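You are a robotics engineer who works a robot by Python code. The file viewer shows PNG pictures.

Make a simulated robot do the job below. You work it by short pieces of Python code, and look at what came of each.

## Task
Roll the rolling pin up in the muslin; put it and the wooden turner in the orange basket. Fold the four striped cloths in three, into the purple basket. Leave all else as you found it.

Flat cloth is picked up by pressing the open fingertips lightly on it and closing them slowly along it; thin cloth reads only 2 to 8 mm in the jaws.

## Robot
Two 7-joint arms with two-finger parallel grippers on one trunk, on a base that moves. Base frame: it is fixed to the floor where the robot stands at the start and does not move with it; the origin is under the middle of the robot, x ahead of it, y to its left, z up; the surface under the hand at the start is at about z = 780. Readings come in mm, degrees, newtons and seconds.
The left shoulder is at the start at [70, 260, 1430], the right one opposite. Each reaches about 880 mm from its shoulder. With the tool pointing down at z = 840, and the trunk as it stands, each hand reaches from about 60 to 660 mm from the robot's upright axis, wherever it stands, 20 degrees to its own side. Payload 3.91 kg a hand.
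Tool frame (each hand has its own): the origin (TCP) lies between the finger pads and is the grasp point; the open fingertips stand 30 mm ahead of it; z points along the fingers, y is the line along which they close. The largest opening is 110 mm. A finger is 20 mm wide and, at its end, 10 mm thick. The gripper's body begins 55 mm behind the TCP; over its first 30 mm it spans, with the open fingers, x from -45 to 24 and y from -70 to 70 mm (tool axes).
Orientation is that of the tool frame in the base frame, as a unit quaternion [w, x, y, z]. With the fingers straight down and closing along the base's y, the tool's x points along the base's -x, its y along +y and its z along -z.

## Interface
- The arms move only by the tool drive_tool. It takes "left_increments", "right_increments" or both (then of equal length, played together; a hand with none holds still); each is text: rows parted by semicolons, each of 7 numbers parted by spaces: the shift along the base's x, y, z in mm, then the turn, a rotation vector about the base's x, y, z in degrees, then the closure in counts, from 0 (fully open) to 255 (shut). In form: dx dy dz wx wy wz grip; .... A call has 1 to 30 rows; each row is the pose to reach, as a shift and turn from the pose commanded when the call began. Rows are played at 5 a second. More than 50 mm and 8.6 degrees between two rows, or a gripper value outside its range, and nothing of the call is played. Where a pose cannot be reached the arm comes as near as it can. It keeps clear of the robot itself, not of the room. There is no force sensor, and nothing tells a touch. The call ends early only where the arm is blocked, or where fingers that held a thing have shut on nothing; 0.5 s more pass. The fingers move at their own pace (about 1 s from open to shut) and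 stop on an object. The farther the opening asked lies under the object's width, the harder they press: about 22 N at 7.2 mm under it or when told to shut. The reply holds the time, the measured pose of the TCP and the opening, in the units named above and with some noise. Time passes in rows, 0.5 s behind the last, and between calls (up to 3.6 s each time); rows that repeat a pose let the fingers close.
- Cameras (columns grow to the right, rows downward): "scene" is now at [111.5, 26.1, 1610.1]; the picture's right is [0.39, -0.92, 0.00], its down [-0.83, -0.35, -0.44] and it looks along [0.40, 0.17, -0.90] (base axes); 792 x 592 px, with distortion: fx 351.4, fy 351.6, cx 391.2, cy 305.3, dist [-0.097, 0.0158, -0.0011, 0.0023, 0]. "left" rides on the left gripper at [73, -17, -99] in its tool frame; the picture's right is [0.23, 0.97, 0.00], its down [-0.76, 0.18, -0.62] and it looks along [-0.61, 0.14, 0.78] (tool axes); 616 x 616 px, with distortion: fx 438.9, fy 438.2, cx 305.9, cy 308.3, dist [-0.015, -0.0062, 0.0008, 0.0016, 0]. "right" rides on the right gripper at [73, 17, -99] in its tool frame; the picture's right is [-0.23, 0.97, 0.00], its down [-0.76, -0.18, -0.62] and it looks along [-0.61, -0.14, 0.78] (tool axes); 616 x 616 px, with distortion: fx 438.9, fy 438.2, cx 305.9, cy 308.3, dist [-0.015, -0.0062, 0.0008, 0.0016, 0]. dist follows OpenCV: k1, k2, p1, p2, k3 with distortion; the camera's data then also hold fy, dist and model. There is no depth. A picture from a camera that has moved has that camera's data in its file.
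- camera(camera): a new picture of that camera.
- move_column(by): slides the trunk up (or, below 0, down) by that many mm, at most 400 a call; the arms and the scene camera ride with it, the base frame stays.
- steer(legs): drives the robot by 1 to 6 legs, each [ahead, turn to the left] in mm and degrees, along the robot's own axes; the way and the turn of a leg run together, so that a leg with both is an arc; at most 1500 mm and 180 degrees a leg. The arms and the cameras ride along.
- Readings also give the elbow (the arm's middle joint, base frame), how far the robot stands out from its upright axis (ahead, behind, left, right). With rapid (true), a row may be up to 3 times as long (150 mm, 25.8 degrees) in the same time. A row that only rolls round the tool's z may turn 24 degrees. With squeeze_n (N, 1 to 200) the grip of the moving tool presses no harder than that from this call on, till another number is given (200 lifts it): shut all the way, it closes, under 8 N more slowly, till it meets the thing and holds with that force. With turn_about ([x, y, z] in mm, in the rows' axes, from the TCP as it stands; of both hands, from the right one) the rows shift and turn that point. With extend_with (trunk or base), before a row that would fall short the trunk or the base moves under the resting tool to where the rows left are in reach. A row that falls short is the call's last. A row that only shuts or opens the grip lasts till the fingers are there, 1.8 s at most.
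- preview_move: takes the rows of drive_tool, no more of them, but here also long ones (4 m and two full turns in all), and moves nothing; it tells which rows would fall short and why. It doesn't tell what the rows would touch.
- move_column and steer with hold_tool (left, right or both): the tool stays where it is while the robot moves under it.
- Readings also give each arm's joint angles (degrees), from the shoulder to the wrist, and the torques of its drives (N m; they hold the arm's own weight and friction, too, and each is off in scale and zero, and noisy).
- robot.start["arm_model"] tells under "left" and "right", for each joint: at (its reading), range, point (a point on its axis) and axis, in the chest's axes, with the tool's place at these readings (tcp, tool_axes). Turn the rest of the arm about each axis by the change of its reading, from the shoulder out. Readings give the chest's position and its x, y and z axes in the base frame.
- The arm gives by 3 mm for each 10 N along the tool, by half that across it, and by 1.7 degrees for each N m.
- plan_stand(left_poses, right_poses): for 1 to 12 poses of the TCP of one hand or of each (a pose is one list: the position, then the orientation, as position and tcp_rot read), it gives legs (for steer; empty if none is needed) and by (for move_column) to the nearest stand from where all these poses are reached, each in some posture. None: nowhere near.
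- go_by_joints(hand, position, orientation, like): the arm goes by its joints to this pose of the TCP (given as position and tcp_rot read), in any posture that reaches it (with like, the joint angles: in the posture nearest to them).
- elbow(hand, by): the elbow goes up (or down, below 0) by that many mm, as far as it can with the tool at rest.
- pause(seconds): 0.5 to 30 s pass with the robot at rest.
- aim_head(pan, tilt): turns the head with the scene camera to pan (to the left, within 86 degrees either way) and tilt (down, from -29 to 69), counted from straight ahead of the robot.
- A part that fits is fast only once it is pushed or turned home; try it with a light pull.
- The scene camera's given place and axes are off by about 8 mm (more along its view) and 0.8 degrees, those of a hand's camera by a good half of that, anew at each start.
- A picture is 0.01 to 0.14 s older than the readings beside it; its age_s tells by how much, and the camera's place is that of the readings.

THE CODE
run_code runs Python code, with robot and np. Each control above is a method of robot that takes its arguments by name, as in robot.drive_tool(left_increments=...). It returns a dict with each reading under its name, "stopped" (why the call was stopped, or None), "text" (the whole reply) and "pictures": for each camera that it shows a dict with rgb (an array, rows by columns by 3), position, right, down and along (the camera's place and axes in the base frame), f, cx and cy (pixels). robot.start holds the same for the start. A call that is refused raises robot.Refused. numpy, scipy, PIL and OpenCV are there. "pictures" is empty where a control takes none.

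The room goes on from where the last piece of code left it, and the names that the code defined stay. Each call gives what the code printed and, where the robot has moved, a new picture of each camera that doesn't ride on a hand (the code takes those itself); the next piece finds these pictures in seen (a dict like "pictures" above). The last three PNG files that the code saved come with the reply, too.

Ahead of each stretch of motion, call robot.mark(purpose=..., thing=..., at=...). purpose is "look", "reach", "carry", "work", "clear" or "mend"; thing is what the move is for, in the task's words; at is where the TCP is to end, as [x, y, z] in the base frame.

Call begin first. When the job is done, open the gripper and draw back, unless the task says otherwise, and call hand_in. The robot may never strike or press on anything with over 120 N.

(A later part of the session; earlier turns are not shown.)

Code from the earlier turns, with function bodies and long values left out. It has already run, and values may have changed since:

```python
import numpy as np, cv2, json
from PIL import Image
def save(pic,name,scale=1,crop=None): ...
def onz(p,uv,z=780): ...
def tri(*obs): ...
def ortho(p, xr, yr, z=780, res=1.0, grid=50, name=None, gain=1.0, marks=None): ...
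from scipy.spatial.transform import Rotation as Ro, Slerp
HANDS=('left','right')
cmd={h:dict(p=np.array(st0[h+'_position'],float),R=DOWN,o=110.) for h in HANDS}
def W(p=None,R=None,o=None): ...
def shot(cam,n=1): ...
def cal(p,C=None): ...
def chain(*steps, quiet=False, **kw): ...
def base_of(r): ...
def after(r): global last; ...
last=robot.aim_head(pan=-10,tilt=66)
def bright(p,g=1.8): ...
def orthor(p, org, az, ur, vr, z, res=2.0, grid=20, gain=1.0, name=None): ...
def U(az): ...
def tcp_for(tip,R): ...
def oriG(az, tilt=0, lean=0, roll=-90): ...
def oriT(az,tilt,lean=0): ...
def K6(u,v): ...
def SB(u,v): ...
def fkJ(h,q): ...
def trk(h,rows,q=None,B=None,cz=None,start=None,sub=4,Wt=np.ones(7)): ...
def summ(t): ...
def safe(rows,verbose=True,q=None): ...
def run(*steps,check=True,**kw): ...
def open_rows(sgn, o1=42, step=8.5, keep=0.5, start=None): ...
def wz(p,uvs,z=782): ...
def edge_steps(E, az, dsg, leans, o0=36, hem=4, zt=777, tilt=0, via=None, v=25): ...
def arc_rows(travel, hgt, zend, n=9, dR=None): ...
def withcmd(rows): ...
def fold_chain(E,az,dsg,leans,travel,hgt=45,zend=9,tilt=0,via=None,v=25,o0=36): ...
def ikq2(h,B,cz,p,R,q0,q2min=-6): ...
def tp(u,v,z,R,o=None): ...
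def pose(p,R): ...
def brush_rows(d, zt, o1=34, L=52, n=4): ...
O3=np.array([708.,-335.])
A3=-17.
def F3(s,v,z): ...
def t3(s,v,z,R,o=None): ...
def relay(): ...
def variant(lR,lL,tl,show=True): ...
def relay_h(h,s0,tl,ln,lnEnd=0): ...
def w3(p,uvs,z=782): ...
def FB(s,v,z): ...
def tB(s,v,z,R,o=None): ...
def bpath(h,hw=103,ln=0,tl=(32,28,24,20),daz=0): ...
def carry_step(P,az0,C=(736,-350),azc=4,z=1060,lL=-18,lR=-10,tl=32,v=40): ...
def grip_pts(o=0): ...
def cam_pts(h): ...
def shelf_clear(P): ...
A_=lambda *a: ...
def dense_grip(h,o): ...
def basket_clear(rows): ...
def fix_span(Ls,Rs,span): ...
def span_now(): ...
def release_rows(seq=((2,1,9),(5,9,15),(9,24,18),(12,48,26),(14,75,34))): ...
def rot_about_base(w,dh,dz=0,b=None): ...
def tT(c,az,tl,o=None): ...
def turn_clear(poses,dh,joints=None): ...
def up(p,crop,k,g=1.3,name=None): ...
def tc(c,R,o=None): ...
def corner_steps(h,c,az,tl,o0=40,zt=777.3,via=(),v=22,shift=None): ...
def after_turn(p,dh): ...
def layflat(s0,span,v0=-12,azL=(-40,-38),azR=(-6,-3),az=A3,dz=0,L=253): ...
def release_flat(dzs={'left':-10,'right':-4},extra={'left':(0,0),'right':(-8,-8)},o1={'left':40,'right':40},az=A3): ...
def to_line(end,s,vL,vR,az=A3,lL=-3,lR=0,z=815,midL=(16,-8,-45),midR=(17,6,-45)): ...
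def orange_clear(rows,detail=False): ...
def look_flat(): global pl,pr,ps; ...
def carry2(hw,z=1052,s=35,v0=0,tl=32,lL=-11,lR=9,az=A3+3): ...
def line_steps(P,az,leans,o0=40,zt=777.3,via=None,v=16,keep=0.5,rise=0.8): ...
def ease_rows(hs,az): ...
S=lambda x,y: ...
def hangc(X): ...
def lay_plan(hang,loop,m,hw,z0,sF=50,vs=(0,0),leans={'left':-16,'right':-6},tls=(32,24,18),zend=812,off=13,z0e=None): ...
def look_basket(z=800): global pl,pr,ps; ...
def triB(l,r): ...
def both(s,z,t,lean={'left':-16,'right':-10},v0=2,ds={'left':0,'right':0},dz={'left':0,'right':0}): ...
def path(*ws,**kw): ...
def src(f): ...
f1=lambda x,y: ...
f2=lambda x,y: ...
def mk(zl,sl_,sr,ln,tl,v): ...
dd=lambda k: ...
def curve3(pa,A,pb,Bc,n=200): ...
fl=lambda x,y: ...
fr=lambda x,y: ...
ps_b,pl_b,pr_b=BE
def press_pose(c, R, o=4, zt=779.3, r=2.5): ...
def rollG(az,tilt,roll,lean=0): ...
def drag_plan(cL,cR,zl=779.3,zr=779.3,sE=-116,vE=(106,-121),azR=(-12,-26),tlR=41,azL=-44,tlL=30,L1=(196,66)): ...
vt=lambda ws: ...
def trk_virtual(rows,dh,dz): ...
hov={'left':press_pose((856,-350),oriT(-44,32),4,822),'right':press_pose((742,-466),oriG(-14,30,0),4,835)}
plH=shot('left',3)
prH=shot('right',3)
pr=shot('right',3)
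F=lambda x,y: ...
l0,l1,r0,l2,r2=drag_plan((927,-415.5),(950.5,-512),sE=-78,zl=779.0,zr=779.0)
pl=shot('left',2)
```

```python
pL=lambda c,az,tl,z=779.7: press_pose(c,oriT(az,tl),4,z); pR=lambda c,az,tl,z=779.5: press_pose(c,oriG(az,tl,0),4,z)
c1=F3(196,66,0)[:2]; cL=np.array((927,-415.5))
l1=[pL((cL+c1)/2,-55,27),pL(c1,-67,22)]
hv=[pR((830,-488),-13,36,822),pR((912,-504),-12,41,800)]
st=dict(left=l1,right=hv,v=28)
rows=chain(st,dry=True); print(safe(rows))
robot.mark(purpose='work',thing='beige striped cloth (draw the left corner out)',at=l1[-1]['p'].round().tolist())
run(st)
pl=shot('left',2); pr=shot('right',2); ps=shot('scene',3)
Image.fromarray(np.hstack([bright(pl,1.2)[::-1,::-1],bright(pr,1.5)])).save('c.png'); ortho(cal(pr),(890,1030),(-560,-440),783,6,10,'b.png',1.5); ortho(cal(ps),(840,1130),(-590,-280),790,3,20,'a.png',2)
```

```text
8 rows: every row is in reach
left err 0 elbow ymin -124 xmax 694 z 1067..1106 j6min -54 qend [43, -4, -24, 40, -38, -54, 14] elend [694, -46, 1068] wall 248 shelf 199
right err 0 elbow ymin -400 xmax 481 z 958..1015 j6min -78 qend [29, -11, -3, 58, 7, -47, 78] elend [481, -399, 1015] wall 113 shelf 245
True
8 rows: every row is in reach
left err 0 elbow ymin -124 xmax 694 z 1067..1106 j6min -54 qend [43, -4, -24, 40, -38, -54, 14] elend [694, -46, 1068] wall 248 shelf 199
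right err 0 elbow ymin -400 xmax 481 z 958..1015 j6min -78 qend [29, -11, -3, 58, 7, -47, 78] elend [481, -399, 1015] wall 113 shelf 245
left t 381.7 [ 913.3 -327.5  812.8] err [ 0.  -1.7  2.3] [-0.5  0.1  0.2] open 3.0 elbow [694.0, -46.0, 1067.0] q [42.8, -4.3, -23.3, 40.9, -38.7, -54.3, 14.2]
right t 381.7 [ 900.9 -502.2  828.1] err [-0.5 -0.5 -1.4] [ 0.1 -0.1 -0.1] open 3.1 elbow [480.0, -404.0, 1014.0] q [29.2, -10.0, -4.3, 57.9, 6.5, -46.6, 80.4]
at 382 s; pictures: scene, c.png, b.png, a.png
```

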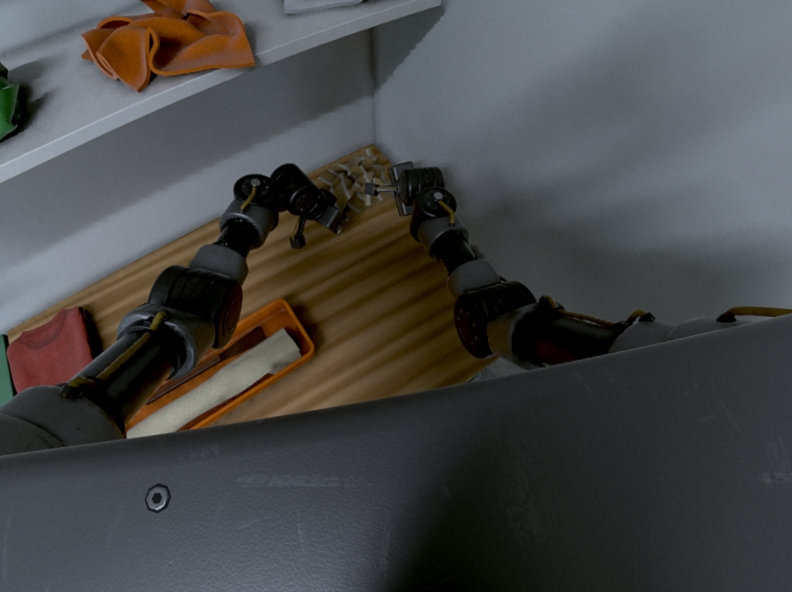

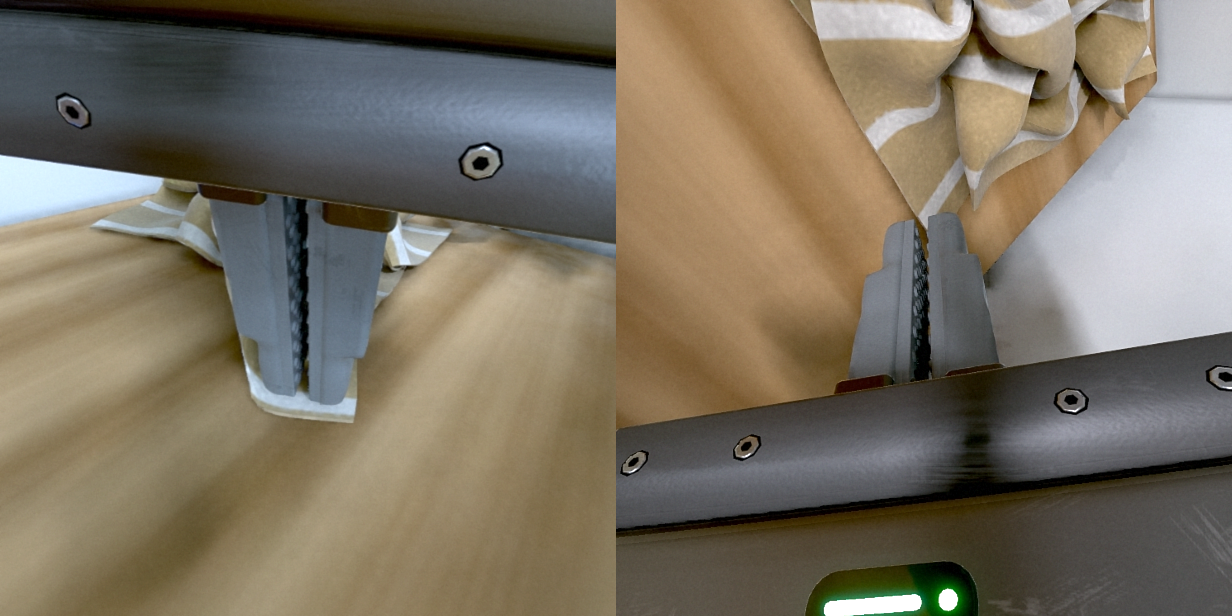

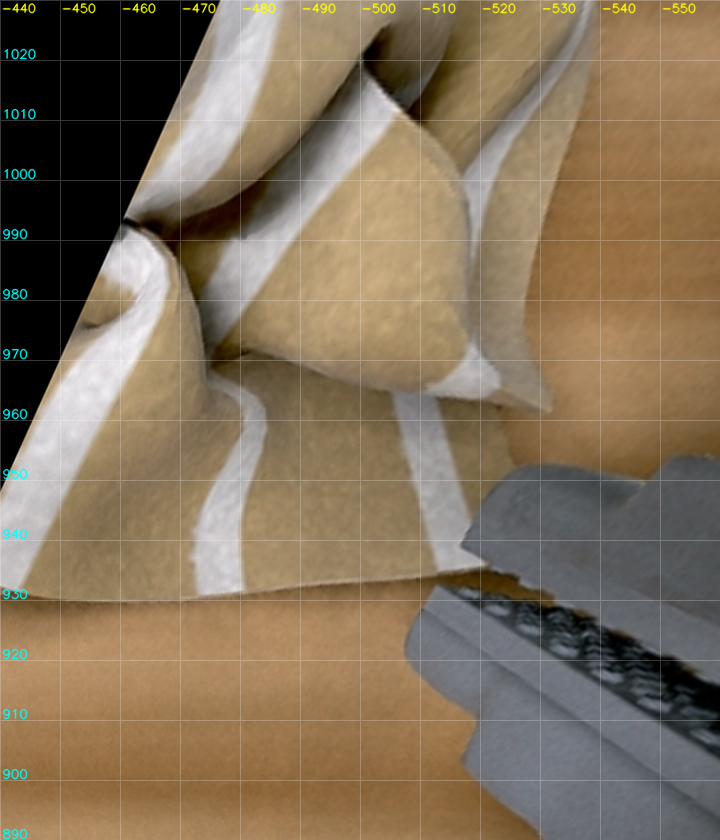

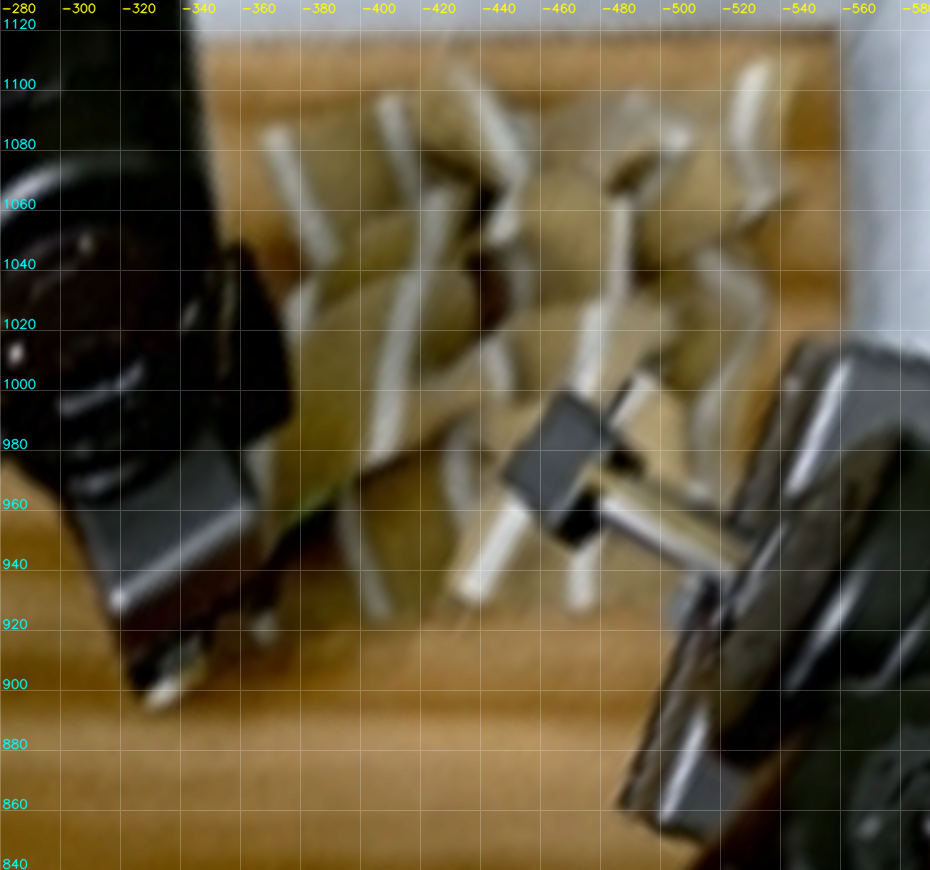

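```python
r0=[pR((937,-511),-11,41,789),pR((945.5,-514),-10,41,779.5)]
robot.mark(purpose='reach',thing='beige striped cloth (right corner)',at=r0[-1]['p'].round().tolist())
run(dict(right=r0,v=16))
pr=shot('right',2); save(bright(pr,1.5),'b.png',3,(160,60,460,320))
l2=[pL(F3(186,80,0),-76,18),pL(F3(135,98,0),-88,13),pL(F3(45,103,0),-101,7),pL(F3(-22,103,0),-108,4),pL(F3(-76,103,0),-110,3,779.5)]
r2=[pR(F3(215,-108,0),-15,35),pR(F3(140,-116,0),-21,25),pR(F3(40,-121,0),-27,13),pR(F3(-30,-122,0),-30,6),pR(F3(-86,-122,0),-31,4)]
st=dict(left=l2,right=r2,v=30)
rows=chain(st,dry=True); print(safe(rows),orange_clear(rows,True))
def low_z(w,r=2.5): 
    hw=w['o']/2+10; return w['p'][2]+w['R'].apply([(x,y,30-r) for x in (-10+r,10-r) for y in (-hw+r,hw-r)])[:,2].min()-r
for h in HANDS: print([round(low_z(w),1) for w in rows[h]])
```

```text
4 rows: every row is in reach
right err 0 elbow ymin -427 xmax 525 z 1020..1054 j6min -46 qend [39, -10, -2, 37, 3, -36, 82] elend [525, -427, 1054] wall 97 shelf 247
right t 382.9 [ 934.6 -512.5  810.8] err [-0.2 -0.4  1.8] [-0.  -0.4  0.2] open 2.6 elbow [524.0, -427.0, 1053.0] q [38.9, -9.5, -1.5, 37.5, 2.4, -35.7, 81.0]
13 rows: every row is in reach
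left err 0 elbow ymin -71 xmax 707 z 975..1082 j6min -110 qend [4, -22, 4, 94, -73, -110, -20] elend [448, -56, 975] wall 326 shelf 190
right err 0 elbow ymin -468 xmax 512 z 954..1042 j6min -104 qend [5, 12, -40, 107, 43, -104, 97] elend [293, -468, 954] wall 102 shelf 257
left (12, array([ 651., -197.,  824.]))
right (12, array([ 630., -342.,  897.]))
True {'left': 41.4, 'right': 200.6}
[np.float64(779.7), np.float64(779.7), np.float64(779.7), np.float64(779.7), np.float64(779.7), np.float64(779.7), np.float64(779.7), np.float64(779.7), np.float64(779.7), np.float64(779.7), np.float64(779.7), np.float64(779.6), np.float64(779.5)]
[np.float64(779.5), np.float64(779.5), np.float64(779.5), np.float64(779.5), np.float64(779.5), np.float64(779.3), np.float64(779.3), np.float64(779.5), np.float64(779.5), np.float64(779.5), np.float64(779.5), np.float64(779.5), np.float64(779.5)]
at 383 s; pictures: scene, b.png
```

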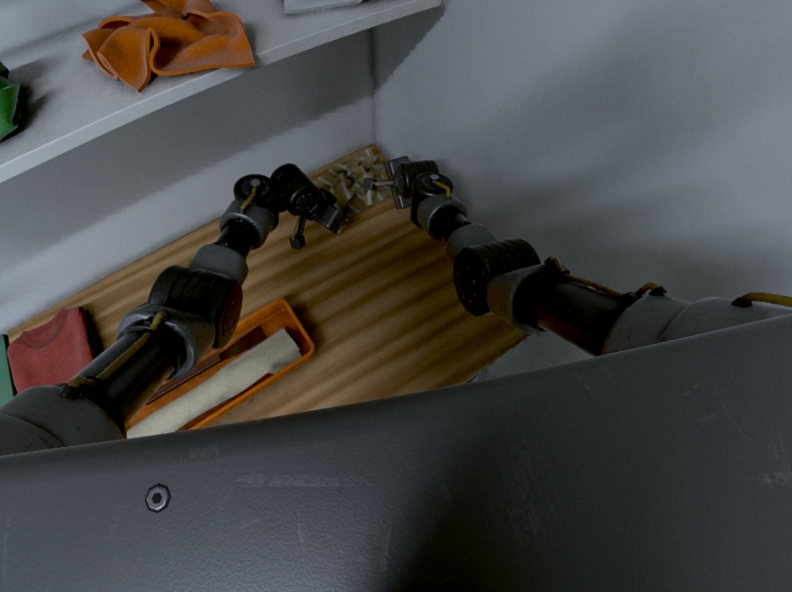

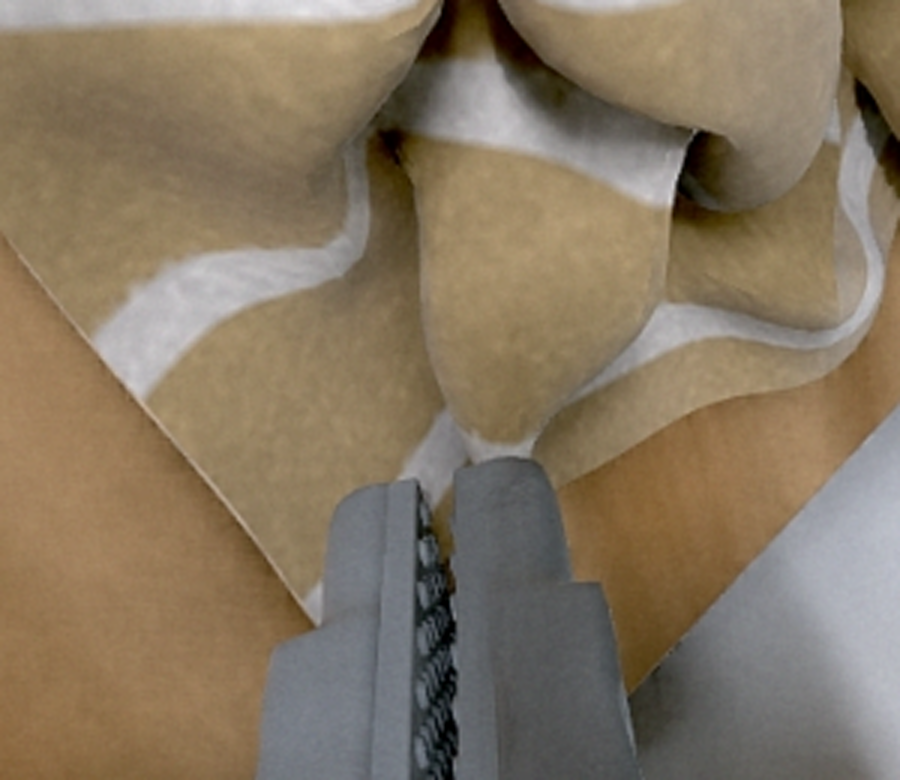

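```python
for w in l2: w['p'][2]-=0.3
for w in r2: w['p'][2]-=0.5
st=dict(left=l2,right=r2,v=26)
robot.mark(purpose='work',thing='beige striped cloth (draw it out flat)',at=l2[-1]['p'].round().tolist())
run(st)
pl=shot('left',2); pr=shot('right',2); ps=shot('scene',4)
Image.fromarray(np.hstack([bright(pl,1.1),bright(pr,1.3)])).save('c.png'); orthor(ps,O3,A3,(-160,300),(-220,230),782,2,50,1.9,'b.png')
```

```text
15 rows: every row is in reach
left err 0 elbow ymin -73 xmax 706 z 975..1082 j6min -110 qend [4, -22, 4, 94, -73, -110, -19] elend [448, -56, 975] wall 326 shelf 190
right err 0 elbow ymin -467 xmax 514 z 954..1044 j6min -104 qend [5, 12, -40, 106, 43, -104, 97] elend [293, -467, 954] wall 101 shelf 257
left t 388.1 [ 666.6 -214.9  811.8] err [ 1.3 -0.2  2.2] [ 0.  -0.   0.1] open 3.2 elbow [778.0, -8.0, 1158.0] q [65.7, 8.3, -109.3, 95.3, -66.1, -25.9, 86.6]
right t 388.1 [ 593.5 -429.6  811.9] err [ 1.7 -2.   2.3] [-0.1 -0.4  0.1] open 2.7 elbow [292.0, -466.0, 953.0] q [4.9, 11.8, -38.4, 107.2, 41.3, -104.0, 97.9]
at 388 s; pictures: scene, c.png, b.png
```

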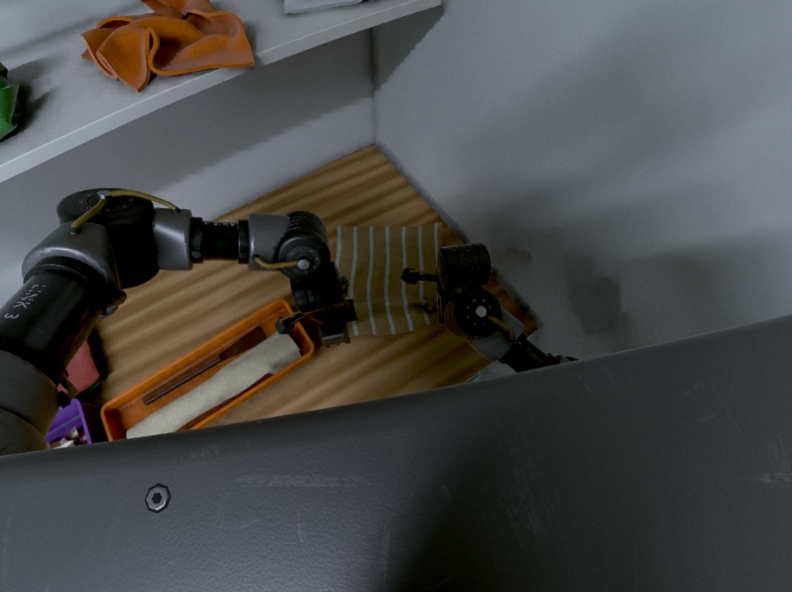

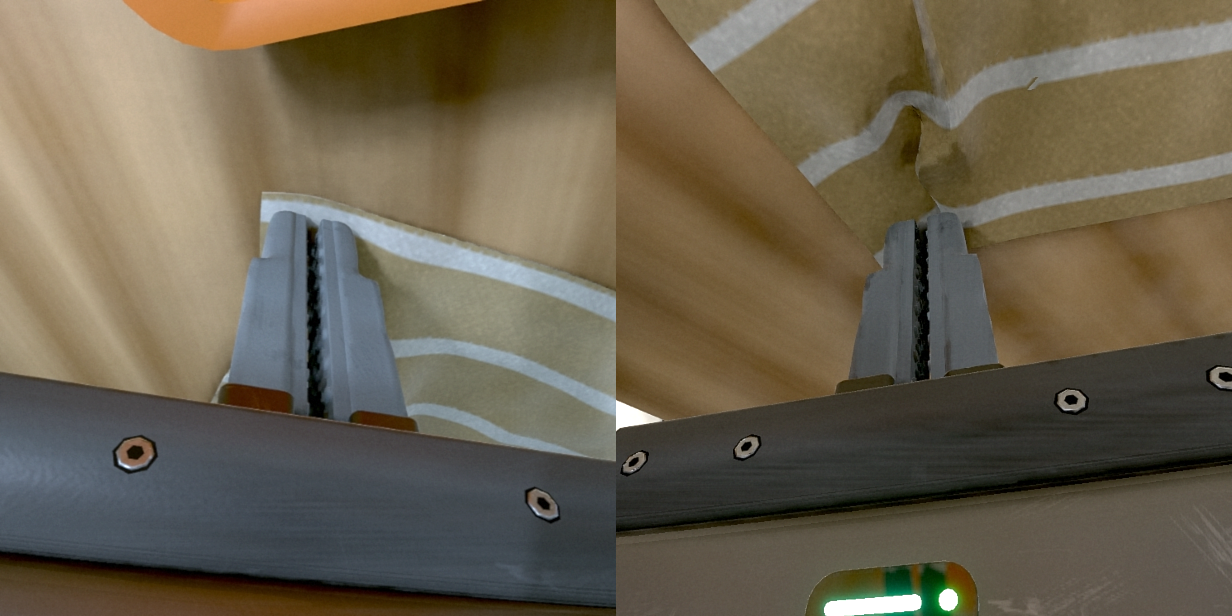

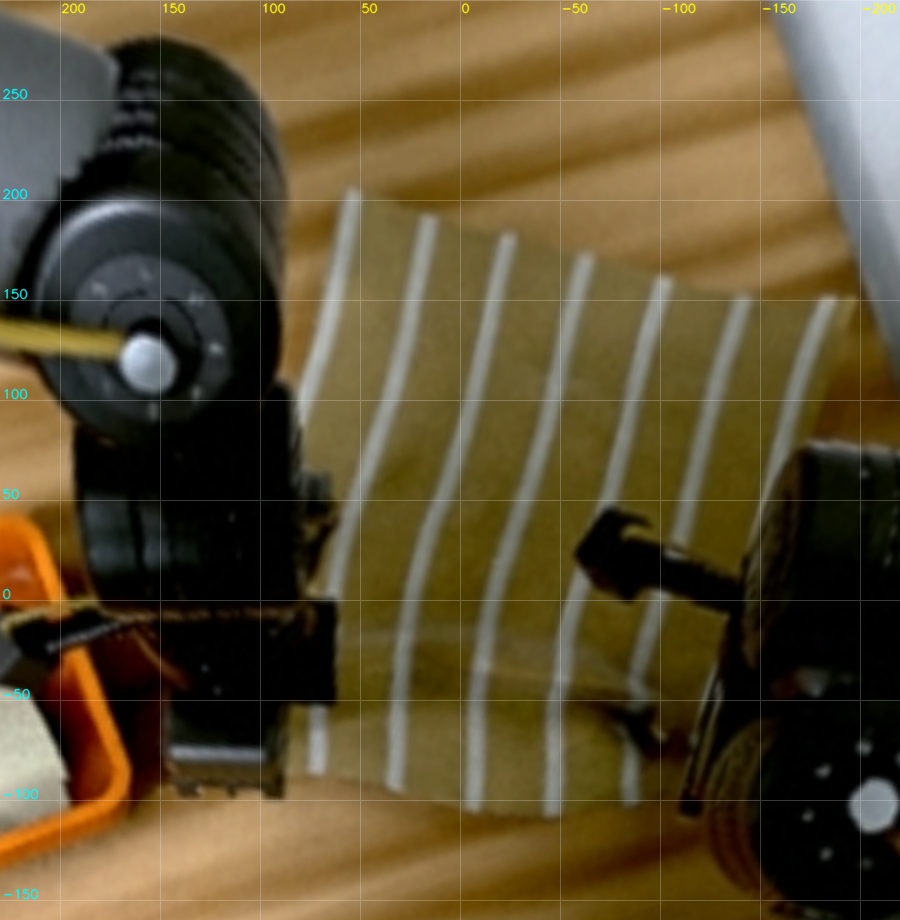

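```python
print('shelf front, underside',onz(cal(ps),np.array([(60.,153),(130,122),(250,70),(400,12)]),1213).round(0).tolist())
save(bright(pr,1.3),'a.png',3,(160,20,460,300))
rf=[pR(F3(-92,-121,0),-31,20,779.3),pR(F3(-110,-117,0),-32,26,779.3),pR(F3(-130,-114,0),-33,26,779.3)]
rows=chain(dict(right=rf,v=14),dry=True); print(safe(rows),[round(low_z(w),1) for w in rows['right']])
print(np.linalg.norm(F3(-130,-114,0)-F3(-76,103,0)))
```

```text
shelf front, underside [[900.0, 4.0, 1213.0], [899.0, -90.0, 1213.0], [904.0, -262.0, 1213.0], [921.0, -516.0, 1213.0]]
7 rows: every row is in reach
right err 0 elbow ymin -621 xmax 350 z 953..1035 j6min -101 qend [31, 33, -102, 118, 41, -90, 160] elend [350, -621, 1035] wall -19 shelf 358
False [np.float64(779.0), np.float64(779.2), np.float64(779.3), np.float64(779.3), np.float64(779.3), np.float64(779.3), np.float64(779.3)]
223.61797781037188
at 388 s; pictures: scene, a.png
```

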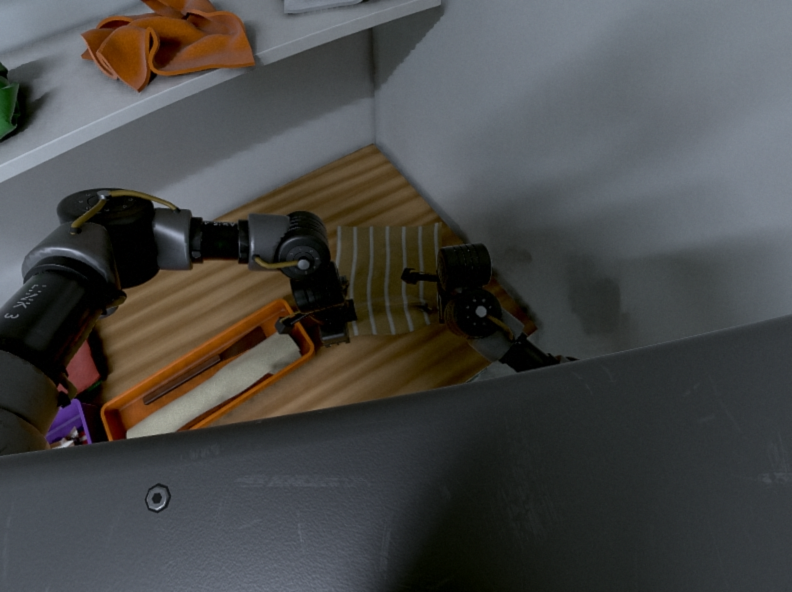

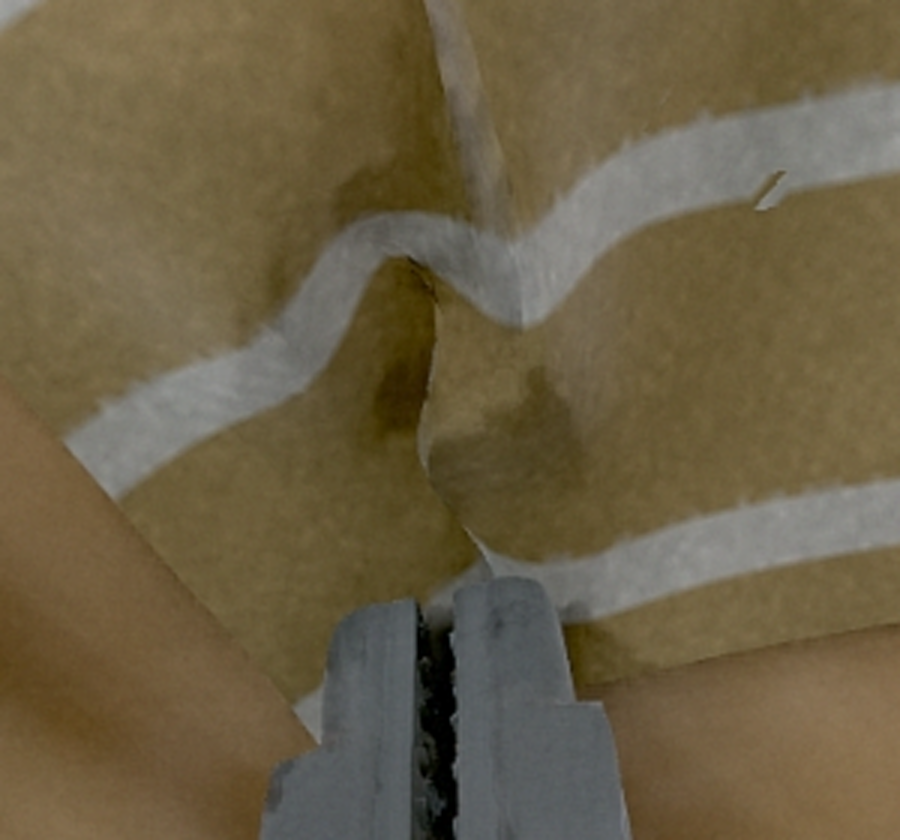

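```python
robot.mark(purpose='clear',thing='beige striped cloth (lift the fingers off the corners)',at=(cmd['left']['p']+[0,0,105]).round().tolist())
after(robot.move_column(by=105))
ps=shot('scene',4); pl=shot('left',2); pr=shot('right',2)
orthor(ps,O3,A3,(-160,300),(-220,230),782,2,50,1.9,'a.png')
a=orthor(pl,O3,A3,(-160,120),(0,170),782,3.2,20,1.1); c=orthor(pr,O3,A3,(-160,120),(-200,-30),782,3.2,20,1.4)
Image.fromarray(np.hstack([a,c])).save('b.png'); Image.fromarray(np.hstack([bright(pl,1.1),bright(pr,1.3)])).save('c.png')
```

```text
None base [ 291.4 -123.7  -21.5] 1428.1 [291.4, -121.7, -21.5] out [480.0, 280.0, 350.0, 390.0]
left t 390.0 [ 665.  -214.5  913.8] err [0. 0. 0.] [0. 0. 0.] open 3.5 elbow [778.0, -8.0, 1262.0] q [65.6, 8.2, -109.8, 95.3, -65.4, -25.8, 86.3]
right t 390.0 [ 591.7 -428.3  912.5] err [0. 0. 0.] [0. 0. 0.] open 3.1 elbow [291.0, -464.0, 1057.0] q [4.7, 11.5, -38.3, 106.6, 41.8, -103.9, 97.2]
at 390 s; pictures: scene, a.png, b.png, c.png
```

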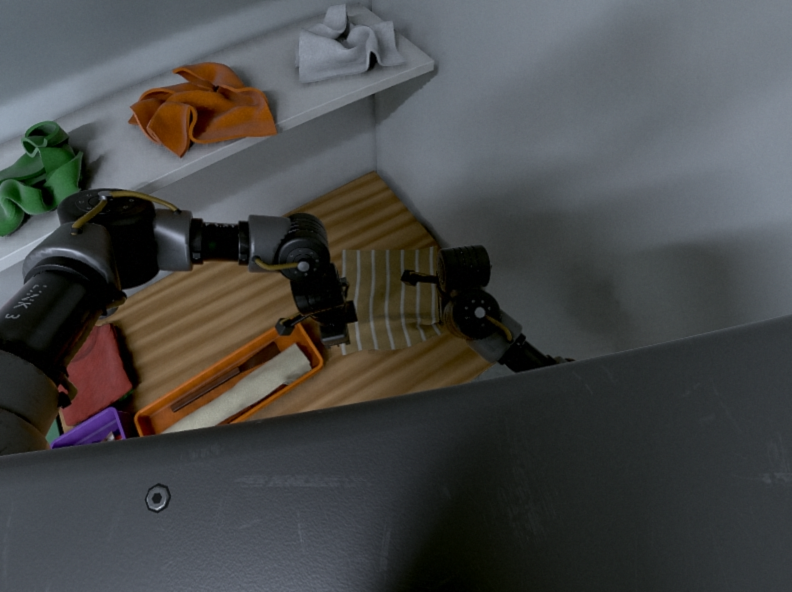

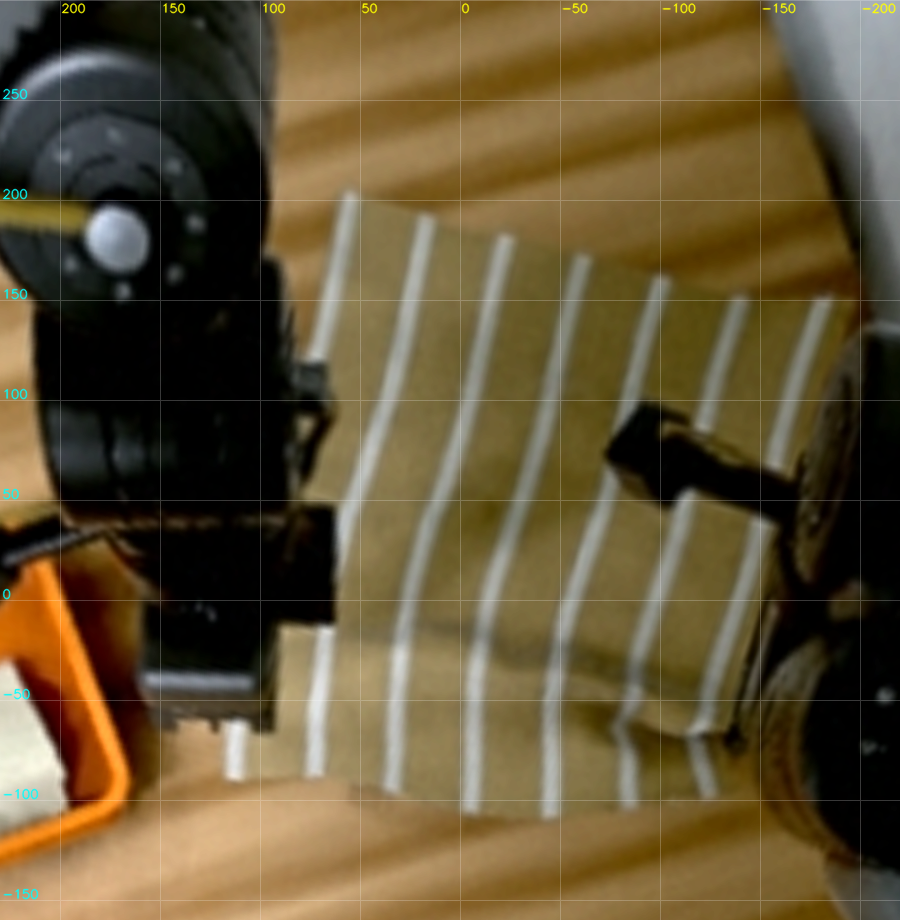

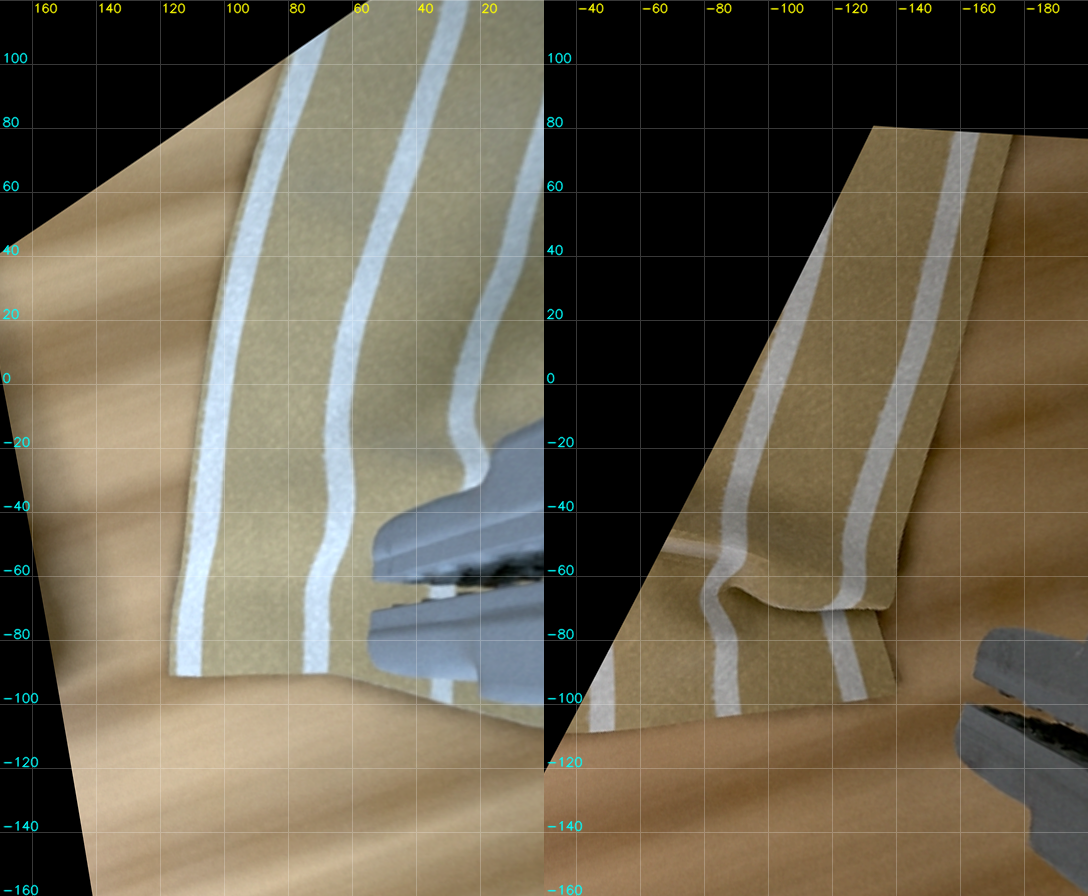

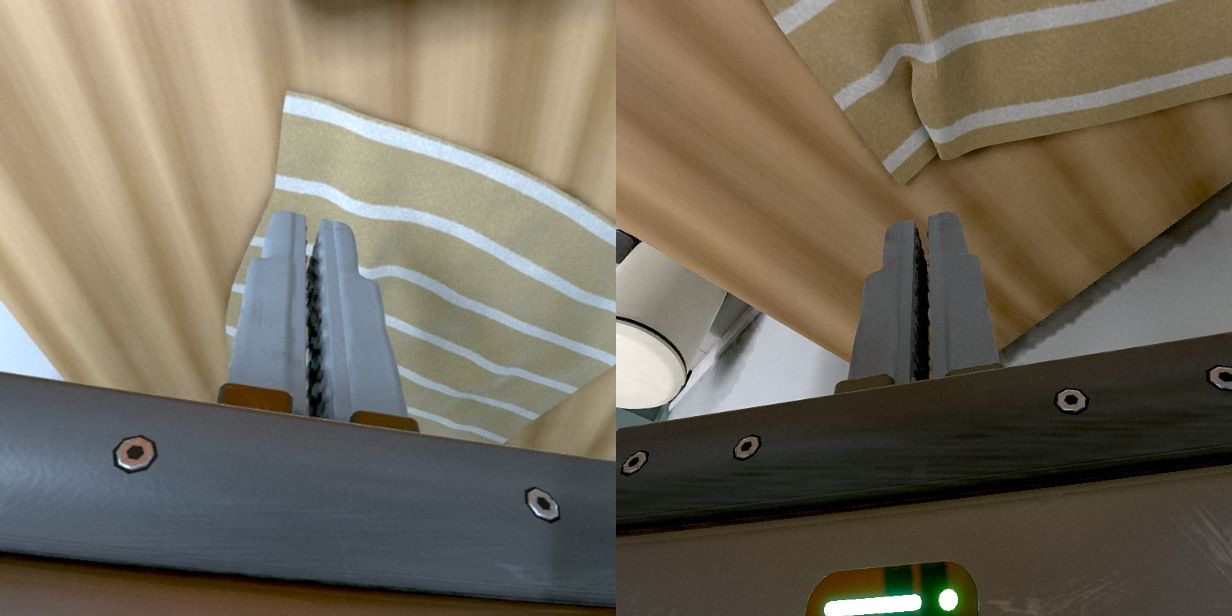

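```python
def farp(s,v,az,z,o=40): 
    R=oriG(az,0,0); c=F3(s,v,z)-U(az)*(o/2+5); return W(tcp_for(c,R),R,o)
ra=[farp(-88,-122,-20,812),farp(-88,-122,-18,795),farp(-88,-122,-18,779.4)]
rb=[farp(-110,-119,-25,779.4),farp(-131,-115,-31,779.4)]
rc=[farp(-133,-115,-31,800),t3(-95,-116,822,oriG(-30,0,0),40),t3(-47,-117,816,oriG(-29,0,0),40)]
la=[t3(-4,81,820,oriG(-28,0,-2),40)]
steps=[dict(left=la,right=ra,v=26),dict(right=rb,v=14),dict(right=rc,v=26)]
rows=chain(*steps,dry=True); print(safe(rows),orange_clear(rows))
```

```text
19 rows: every row is in reach
left err 0 elbow ymin -52 xmax 775 z 1245..1259 j6min -25 qend [63, 0, -115, 66, -55, -14, 60] elend [751, -52, 1245] wall 340 shelf 90
right err 0 elbow ymin -461 xmax 335 z 1049..1056 j6min -103 qend [7, -1, -25, 85, 41, -93, 81] elend [335, -398, 1056] wall 143 shelf 290
True {'left': 72.0, 'right': 185.9}
at 390 s; pictures: scene
```

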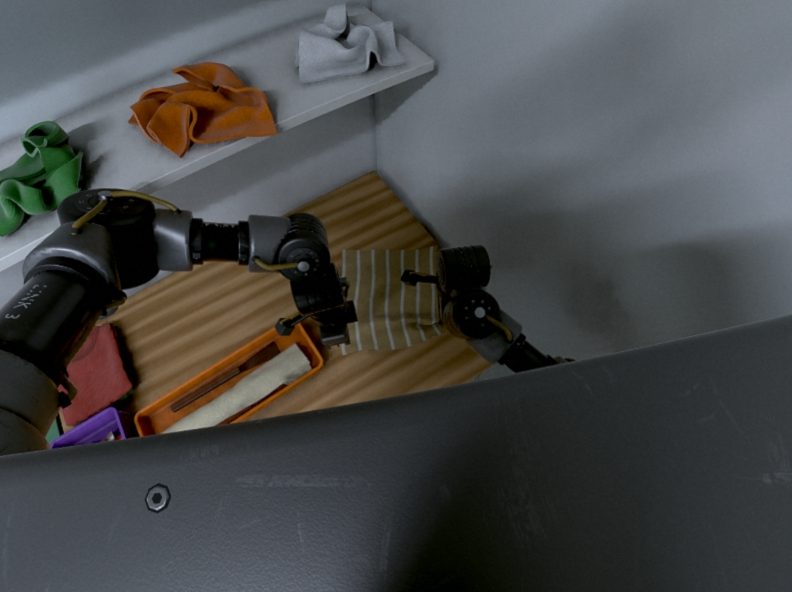

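```python
robot.mark(purpose='mend',thing='beige striped cloth (pull out the pleat at the right corner)',at=rb[-1]['p'].round().tolist())
run(*steps[:2],quiet=True)
robot.mark(purpose='reach',thing='beige striped cloth (one-third line)',at=rc[-1]['p'].round().tolist())
run(steps[2])
e0=last['left_elbow'] if 'left_elbow' in last else None
print(e0,[k for k in last if 'elbow' in k])
ps=shot('scene',4); pl=shot('left',2); pr=shot('right',2)
orthor(ps,O3,A3,(-200,260),(-220,230),782,2,50,1.9,'a.png')
a=orthor(pl,O3,A3,(-170,110),(0,170),782,3.2,20,1.1); c=orthor(pr,O3,A3,(-170,110),(-200,-30),782,3.2,20,1.4)
Image.fromarray(np.hstack([a,c])).save('b.png'); Image.fromarray(np.hstack([bright(pl,1.1),bright(pr,1.3)])).save('c.png')
```

```text
12 rows: every row is in reach
left err 0 elbow ymin -52 xmax 775 z 1245..1259 j6min -25 qend [63, 0, -115, 66, -55, -14, 60] elend [751, -52, 1245] wall 340 shelf 90
right err 0 elbow ymin -461 xmax 287 z 1049..1056 j6min -103 qend [-8, 1, -28, 95, 44, -85, 83] elend [238, -373, 1050] wall 143 shelf 307
7 rows: every row is in reach
right err 0 elbow ymin -413 xmax 336 z 1049..1056 j6min -95 qend [7, -1, -25, 85, 42, -92, 80] elend [336, -397, 1056] wall 160 shelf 290
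right t 394.5 [ 628.8 -432.8  847.3] err [-0.   0.3  1.3] [-0.1  0.1 -0.2] open 39.6 elbow [336.0, -400.0, 1056.0] q [6.9, -1.0, -25.6, 85.4, 42.7, -92.9, 80.6]
[749.0, -52.0, 1243.0] ['left_elbow', 'right_elbow']
at 395 s; pictures: scene, a.png, b.png, c.png
```

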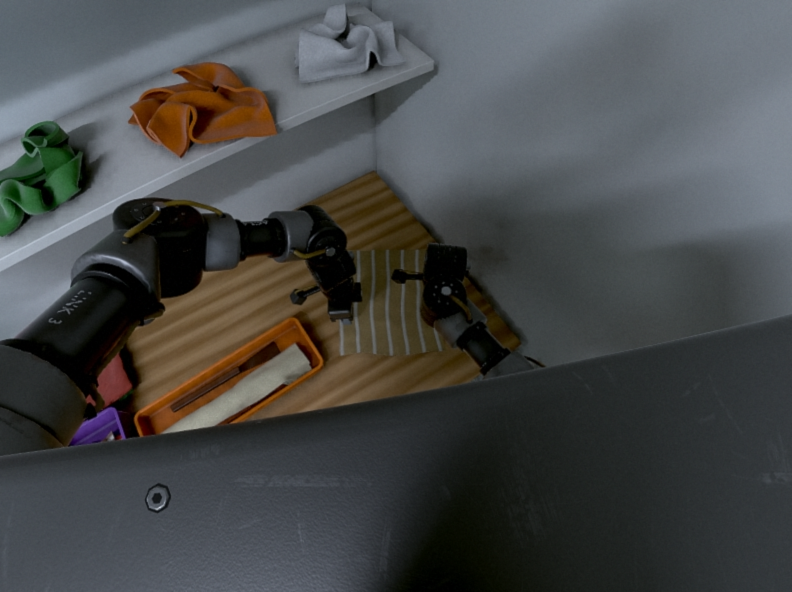

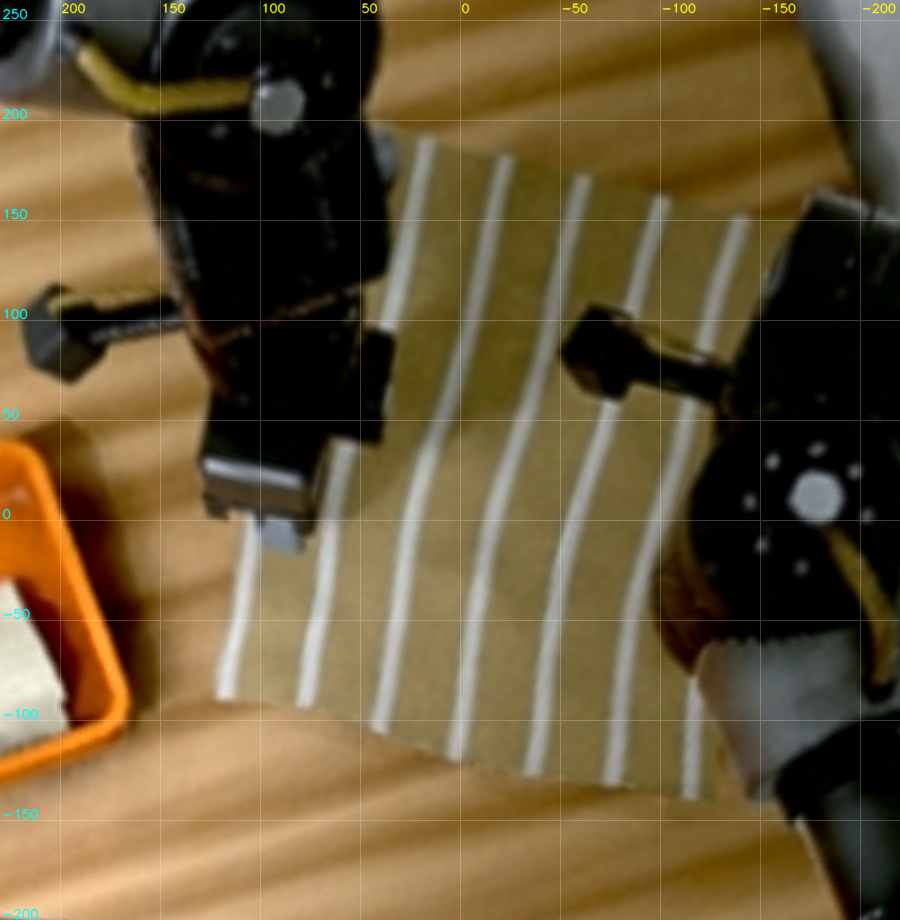

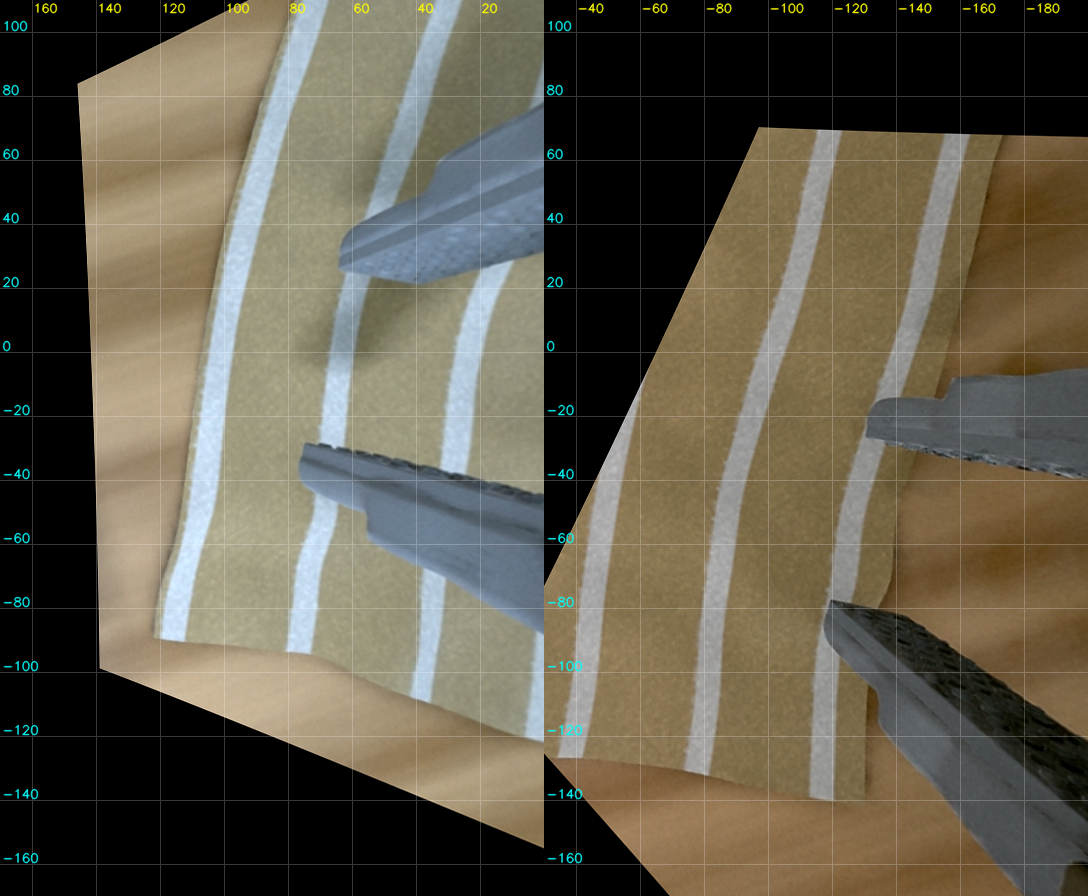

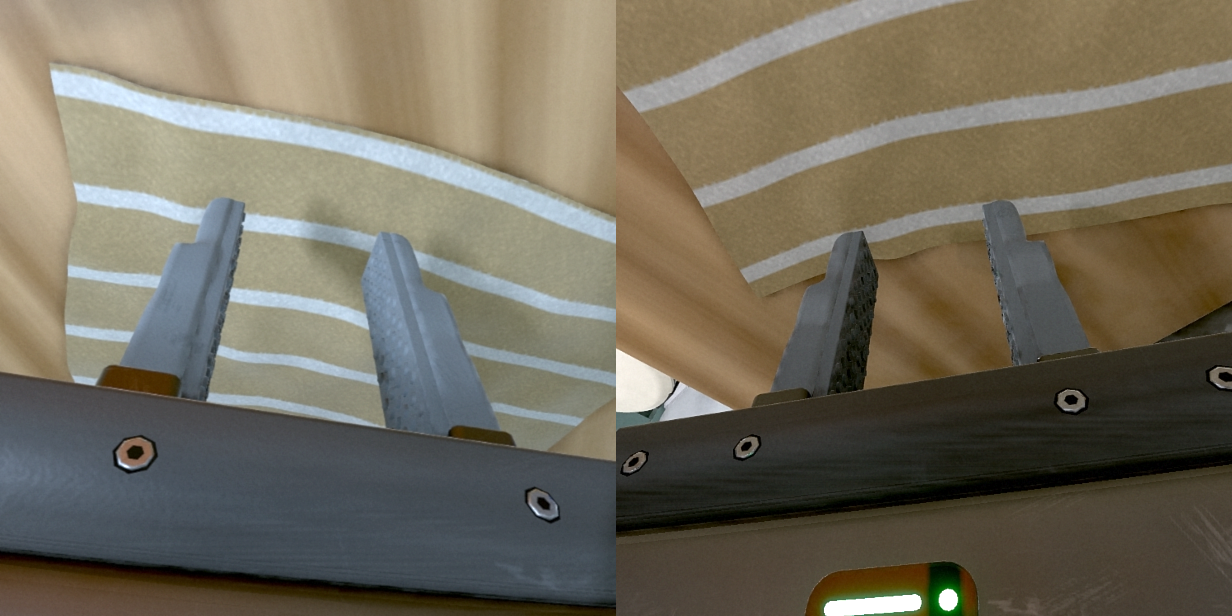

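```python
q=np.array(last['left_joint angles'],float); b,cz=base_of(last); Rb=Ro.from_euler('z',b[2],degrees=True)
P0,R0,pts,J=fkJ('left',q)
for i in range(70):
    P,R,pts,J=fkJ('left',q); n=np.linalg.svd(J)[2][-1]
    z1=fkJ('left',q+n*0.5)[2][3][2]; n=n*(-1 if z1>pts[3][2] else 1)
    q=q+n*3
    for _ in range(2):
        P,R,pts,J=fkJ('left',q); e=np.r_[P0-P,300*Ro.from_matrix(R0@R.T).as_rotvec()]; q=q+np.degrees(np.linalg.pinv(J)@e)
    pw=Rb.apply(pts)+[b[0],b[1],cz]
    if i%5==0: print(q.round().astype(int).tolist(),pw[3].round().tolist())
```

```text
[62, 1, -112, 65, -57, -16, 59] [748.0, -49.0, 1239.0]
[57, 2, -102, 64, -62, -22, 52] [740.0, -37.0, 1219.0]
[53, 3, -91, 62, -66, -29, 46] [729.0, -27.0, 1199.0]
[49, 4, -81, 61, -70, -36, 40] [716.0, -19.0, 1181.0]
[44, 3, -71, 60, -72, -44, 34] [701.0, -14.0, 1163.0]
[40, 2, -61, 59, -74, -52, 28] [684.0, -11.0, 1147.0]
[36, 1, -51, 59, -74, -60, 21] [666.0, -10.0, 1133.0]
[32, -1, -42, 59, -73, -67, 14] [646.0, -11.0, 1119.0]
[28, -3, -33, 60, -70, -74, 5] [625.0, -12.0, 1107.0]
[24, -4, -27, 63, -65, -80, -5] [603.0, -13.0, 1097.0]
[21, -6, -23, 65, -57, -84, -16] [584.0, -13.0, 1089.0]
[19, -7, -22, 68, -47, -86, -26] [568.0, -12.0, 1083.0]
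[17, -7, -22, 70, -37, -88, -36] [555.0, -12.0, 1078.0]
[15, -8, -23, 72, -26, -88, -46] [545.0, -11.0, 1076.0]
at 395 s; pictures: none, as the robot has not moved
```

```python
robot.mark(purpose='mend',thing='left elbow (down, away from the shelf before lifting the beige cloth)',at=cmd['left']['p'].round().tolist())
keep={h:dict(cmd[h]) for h in HANDS}
after(robot.elbow(hand='left',by=-150)); print(last['text'][:300])
for h in HANDS: cmd[h]['o']=keep[h]['o']
print({h:(cmd[h]['p']-keep[h]['p']).round(1) for h in HANDS})
```

```text
None base [ 290.3 -123.5  -21.5] 1428.6 [291.4, -121.7, -21.5] out [510.0, 280.0, 320.0, 320.0]
left t 396.8 [ 728.2 -255.7  850.6] err [0. 0. 0.] [0. 0. 0.] open 40.6 elbow [611.0, -12.0, 1100.0] q [25.5, -3.7, -29.1, 61.8, -67.1, -78.0, -1.6]
right t 396.8 [ 628.6 -432.7  847.3] err [0. 0. 0.] [0. 0. 0.] open 39.6 elbow [336.0, -399.0, 1057.0] q [6.8, -1.1, -25.5, 85.3, 42.7, -92.7, 80.5]
t: 396.8
left_position: [728.2, -255.7, 850.6]
left_tcp_rot: [0.009, 0.856, 0.516, -0.015]
left_opening: 40.6
left_joint angles: [25.5, -3.7, -29.1, 61.8, -67.1, -78.0, -1.6]
left_joint torques: [21.6, -4.12, 2.05, 5.59, 0.02, 0.18, -0.11]
left_elbow: [611.0, -12.0, 1100.0]
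right_position: [628.6, -
{'left': array([-0.1, -0.3,  0.6]), 'right': array([-0.2,  0.4,  1.3])}
at 397 s; pictures: scene
```

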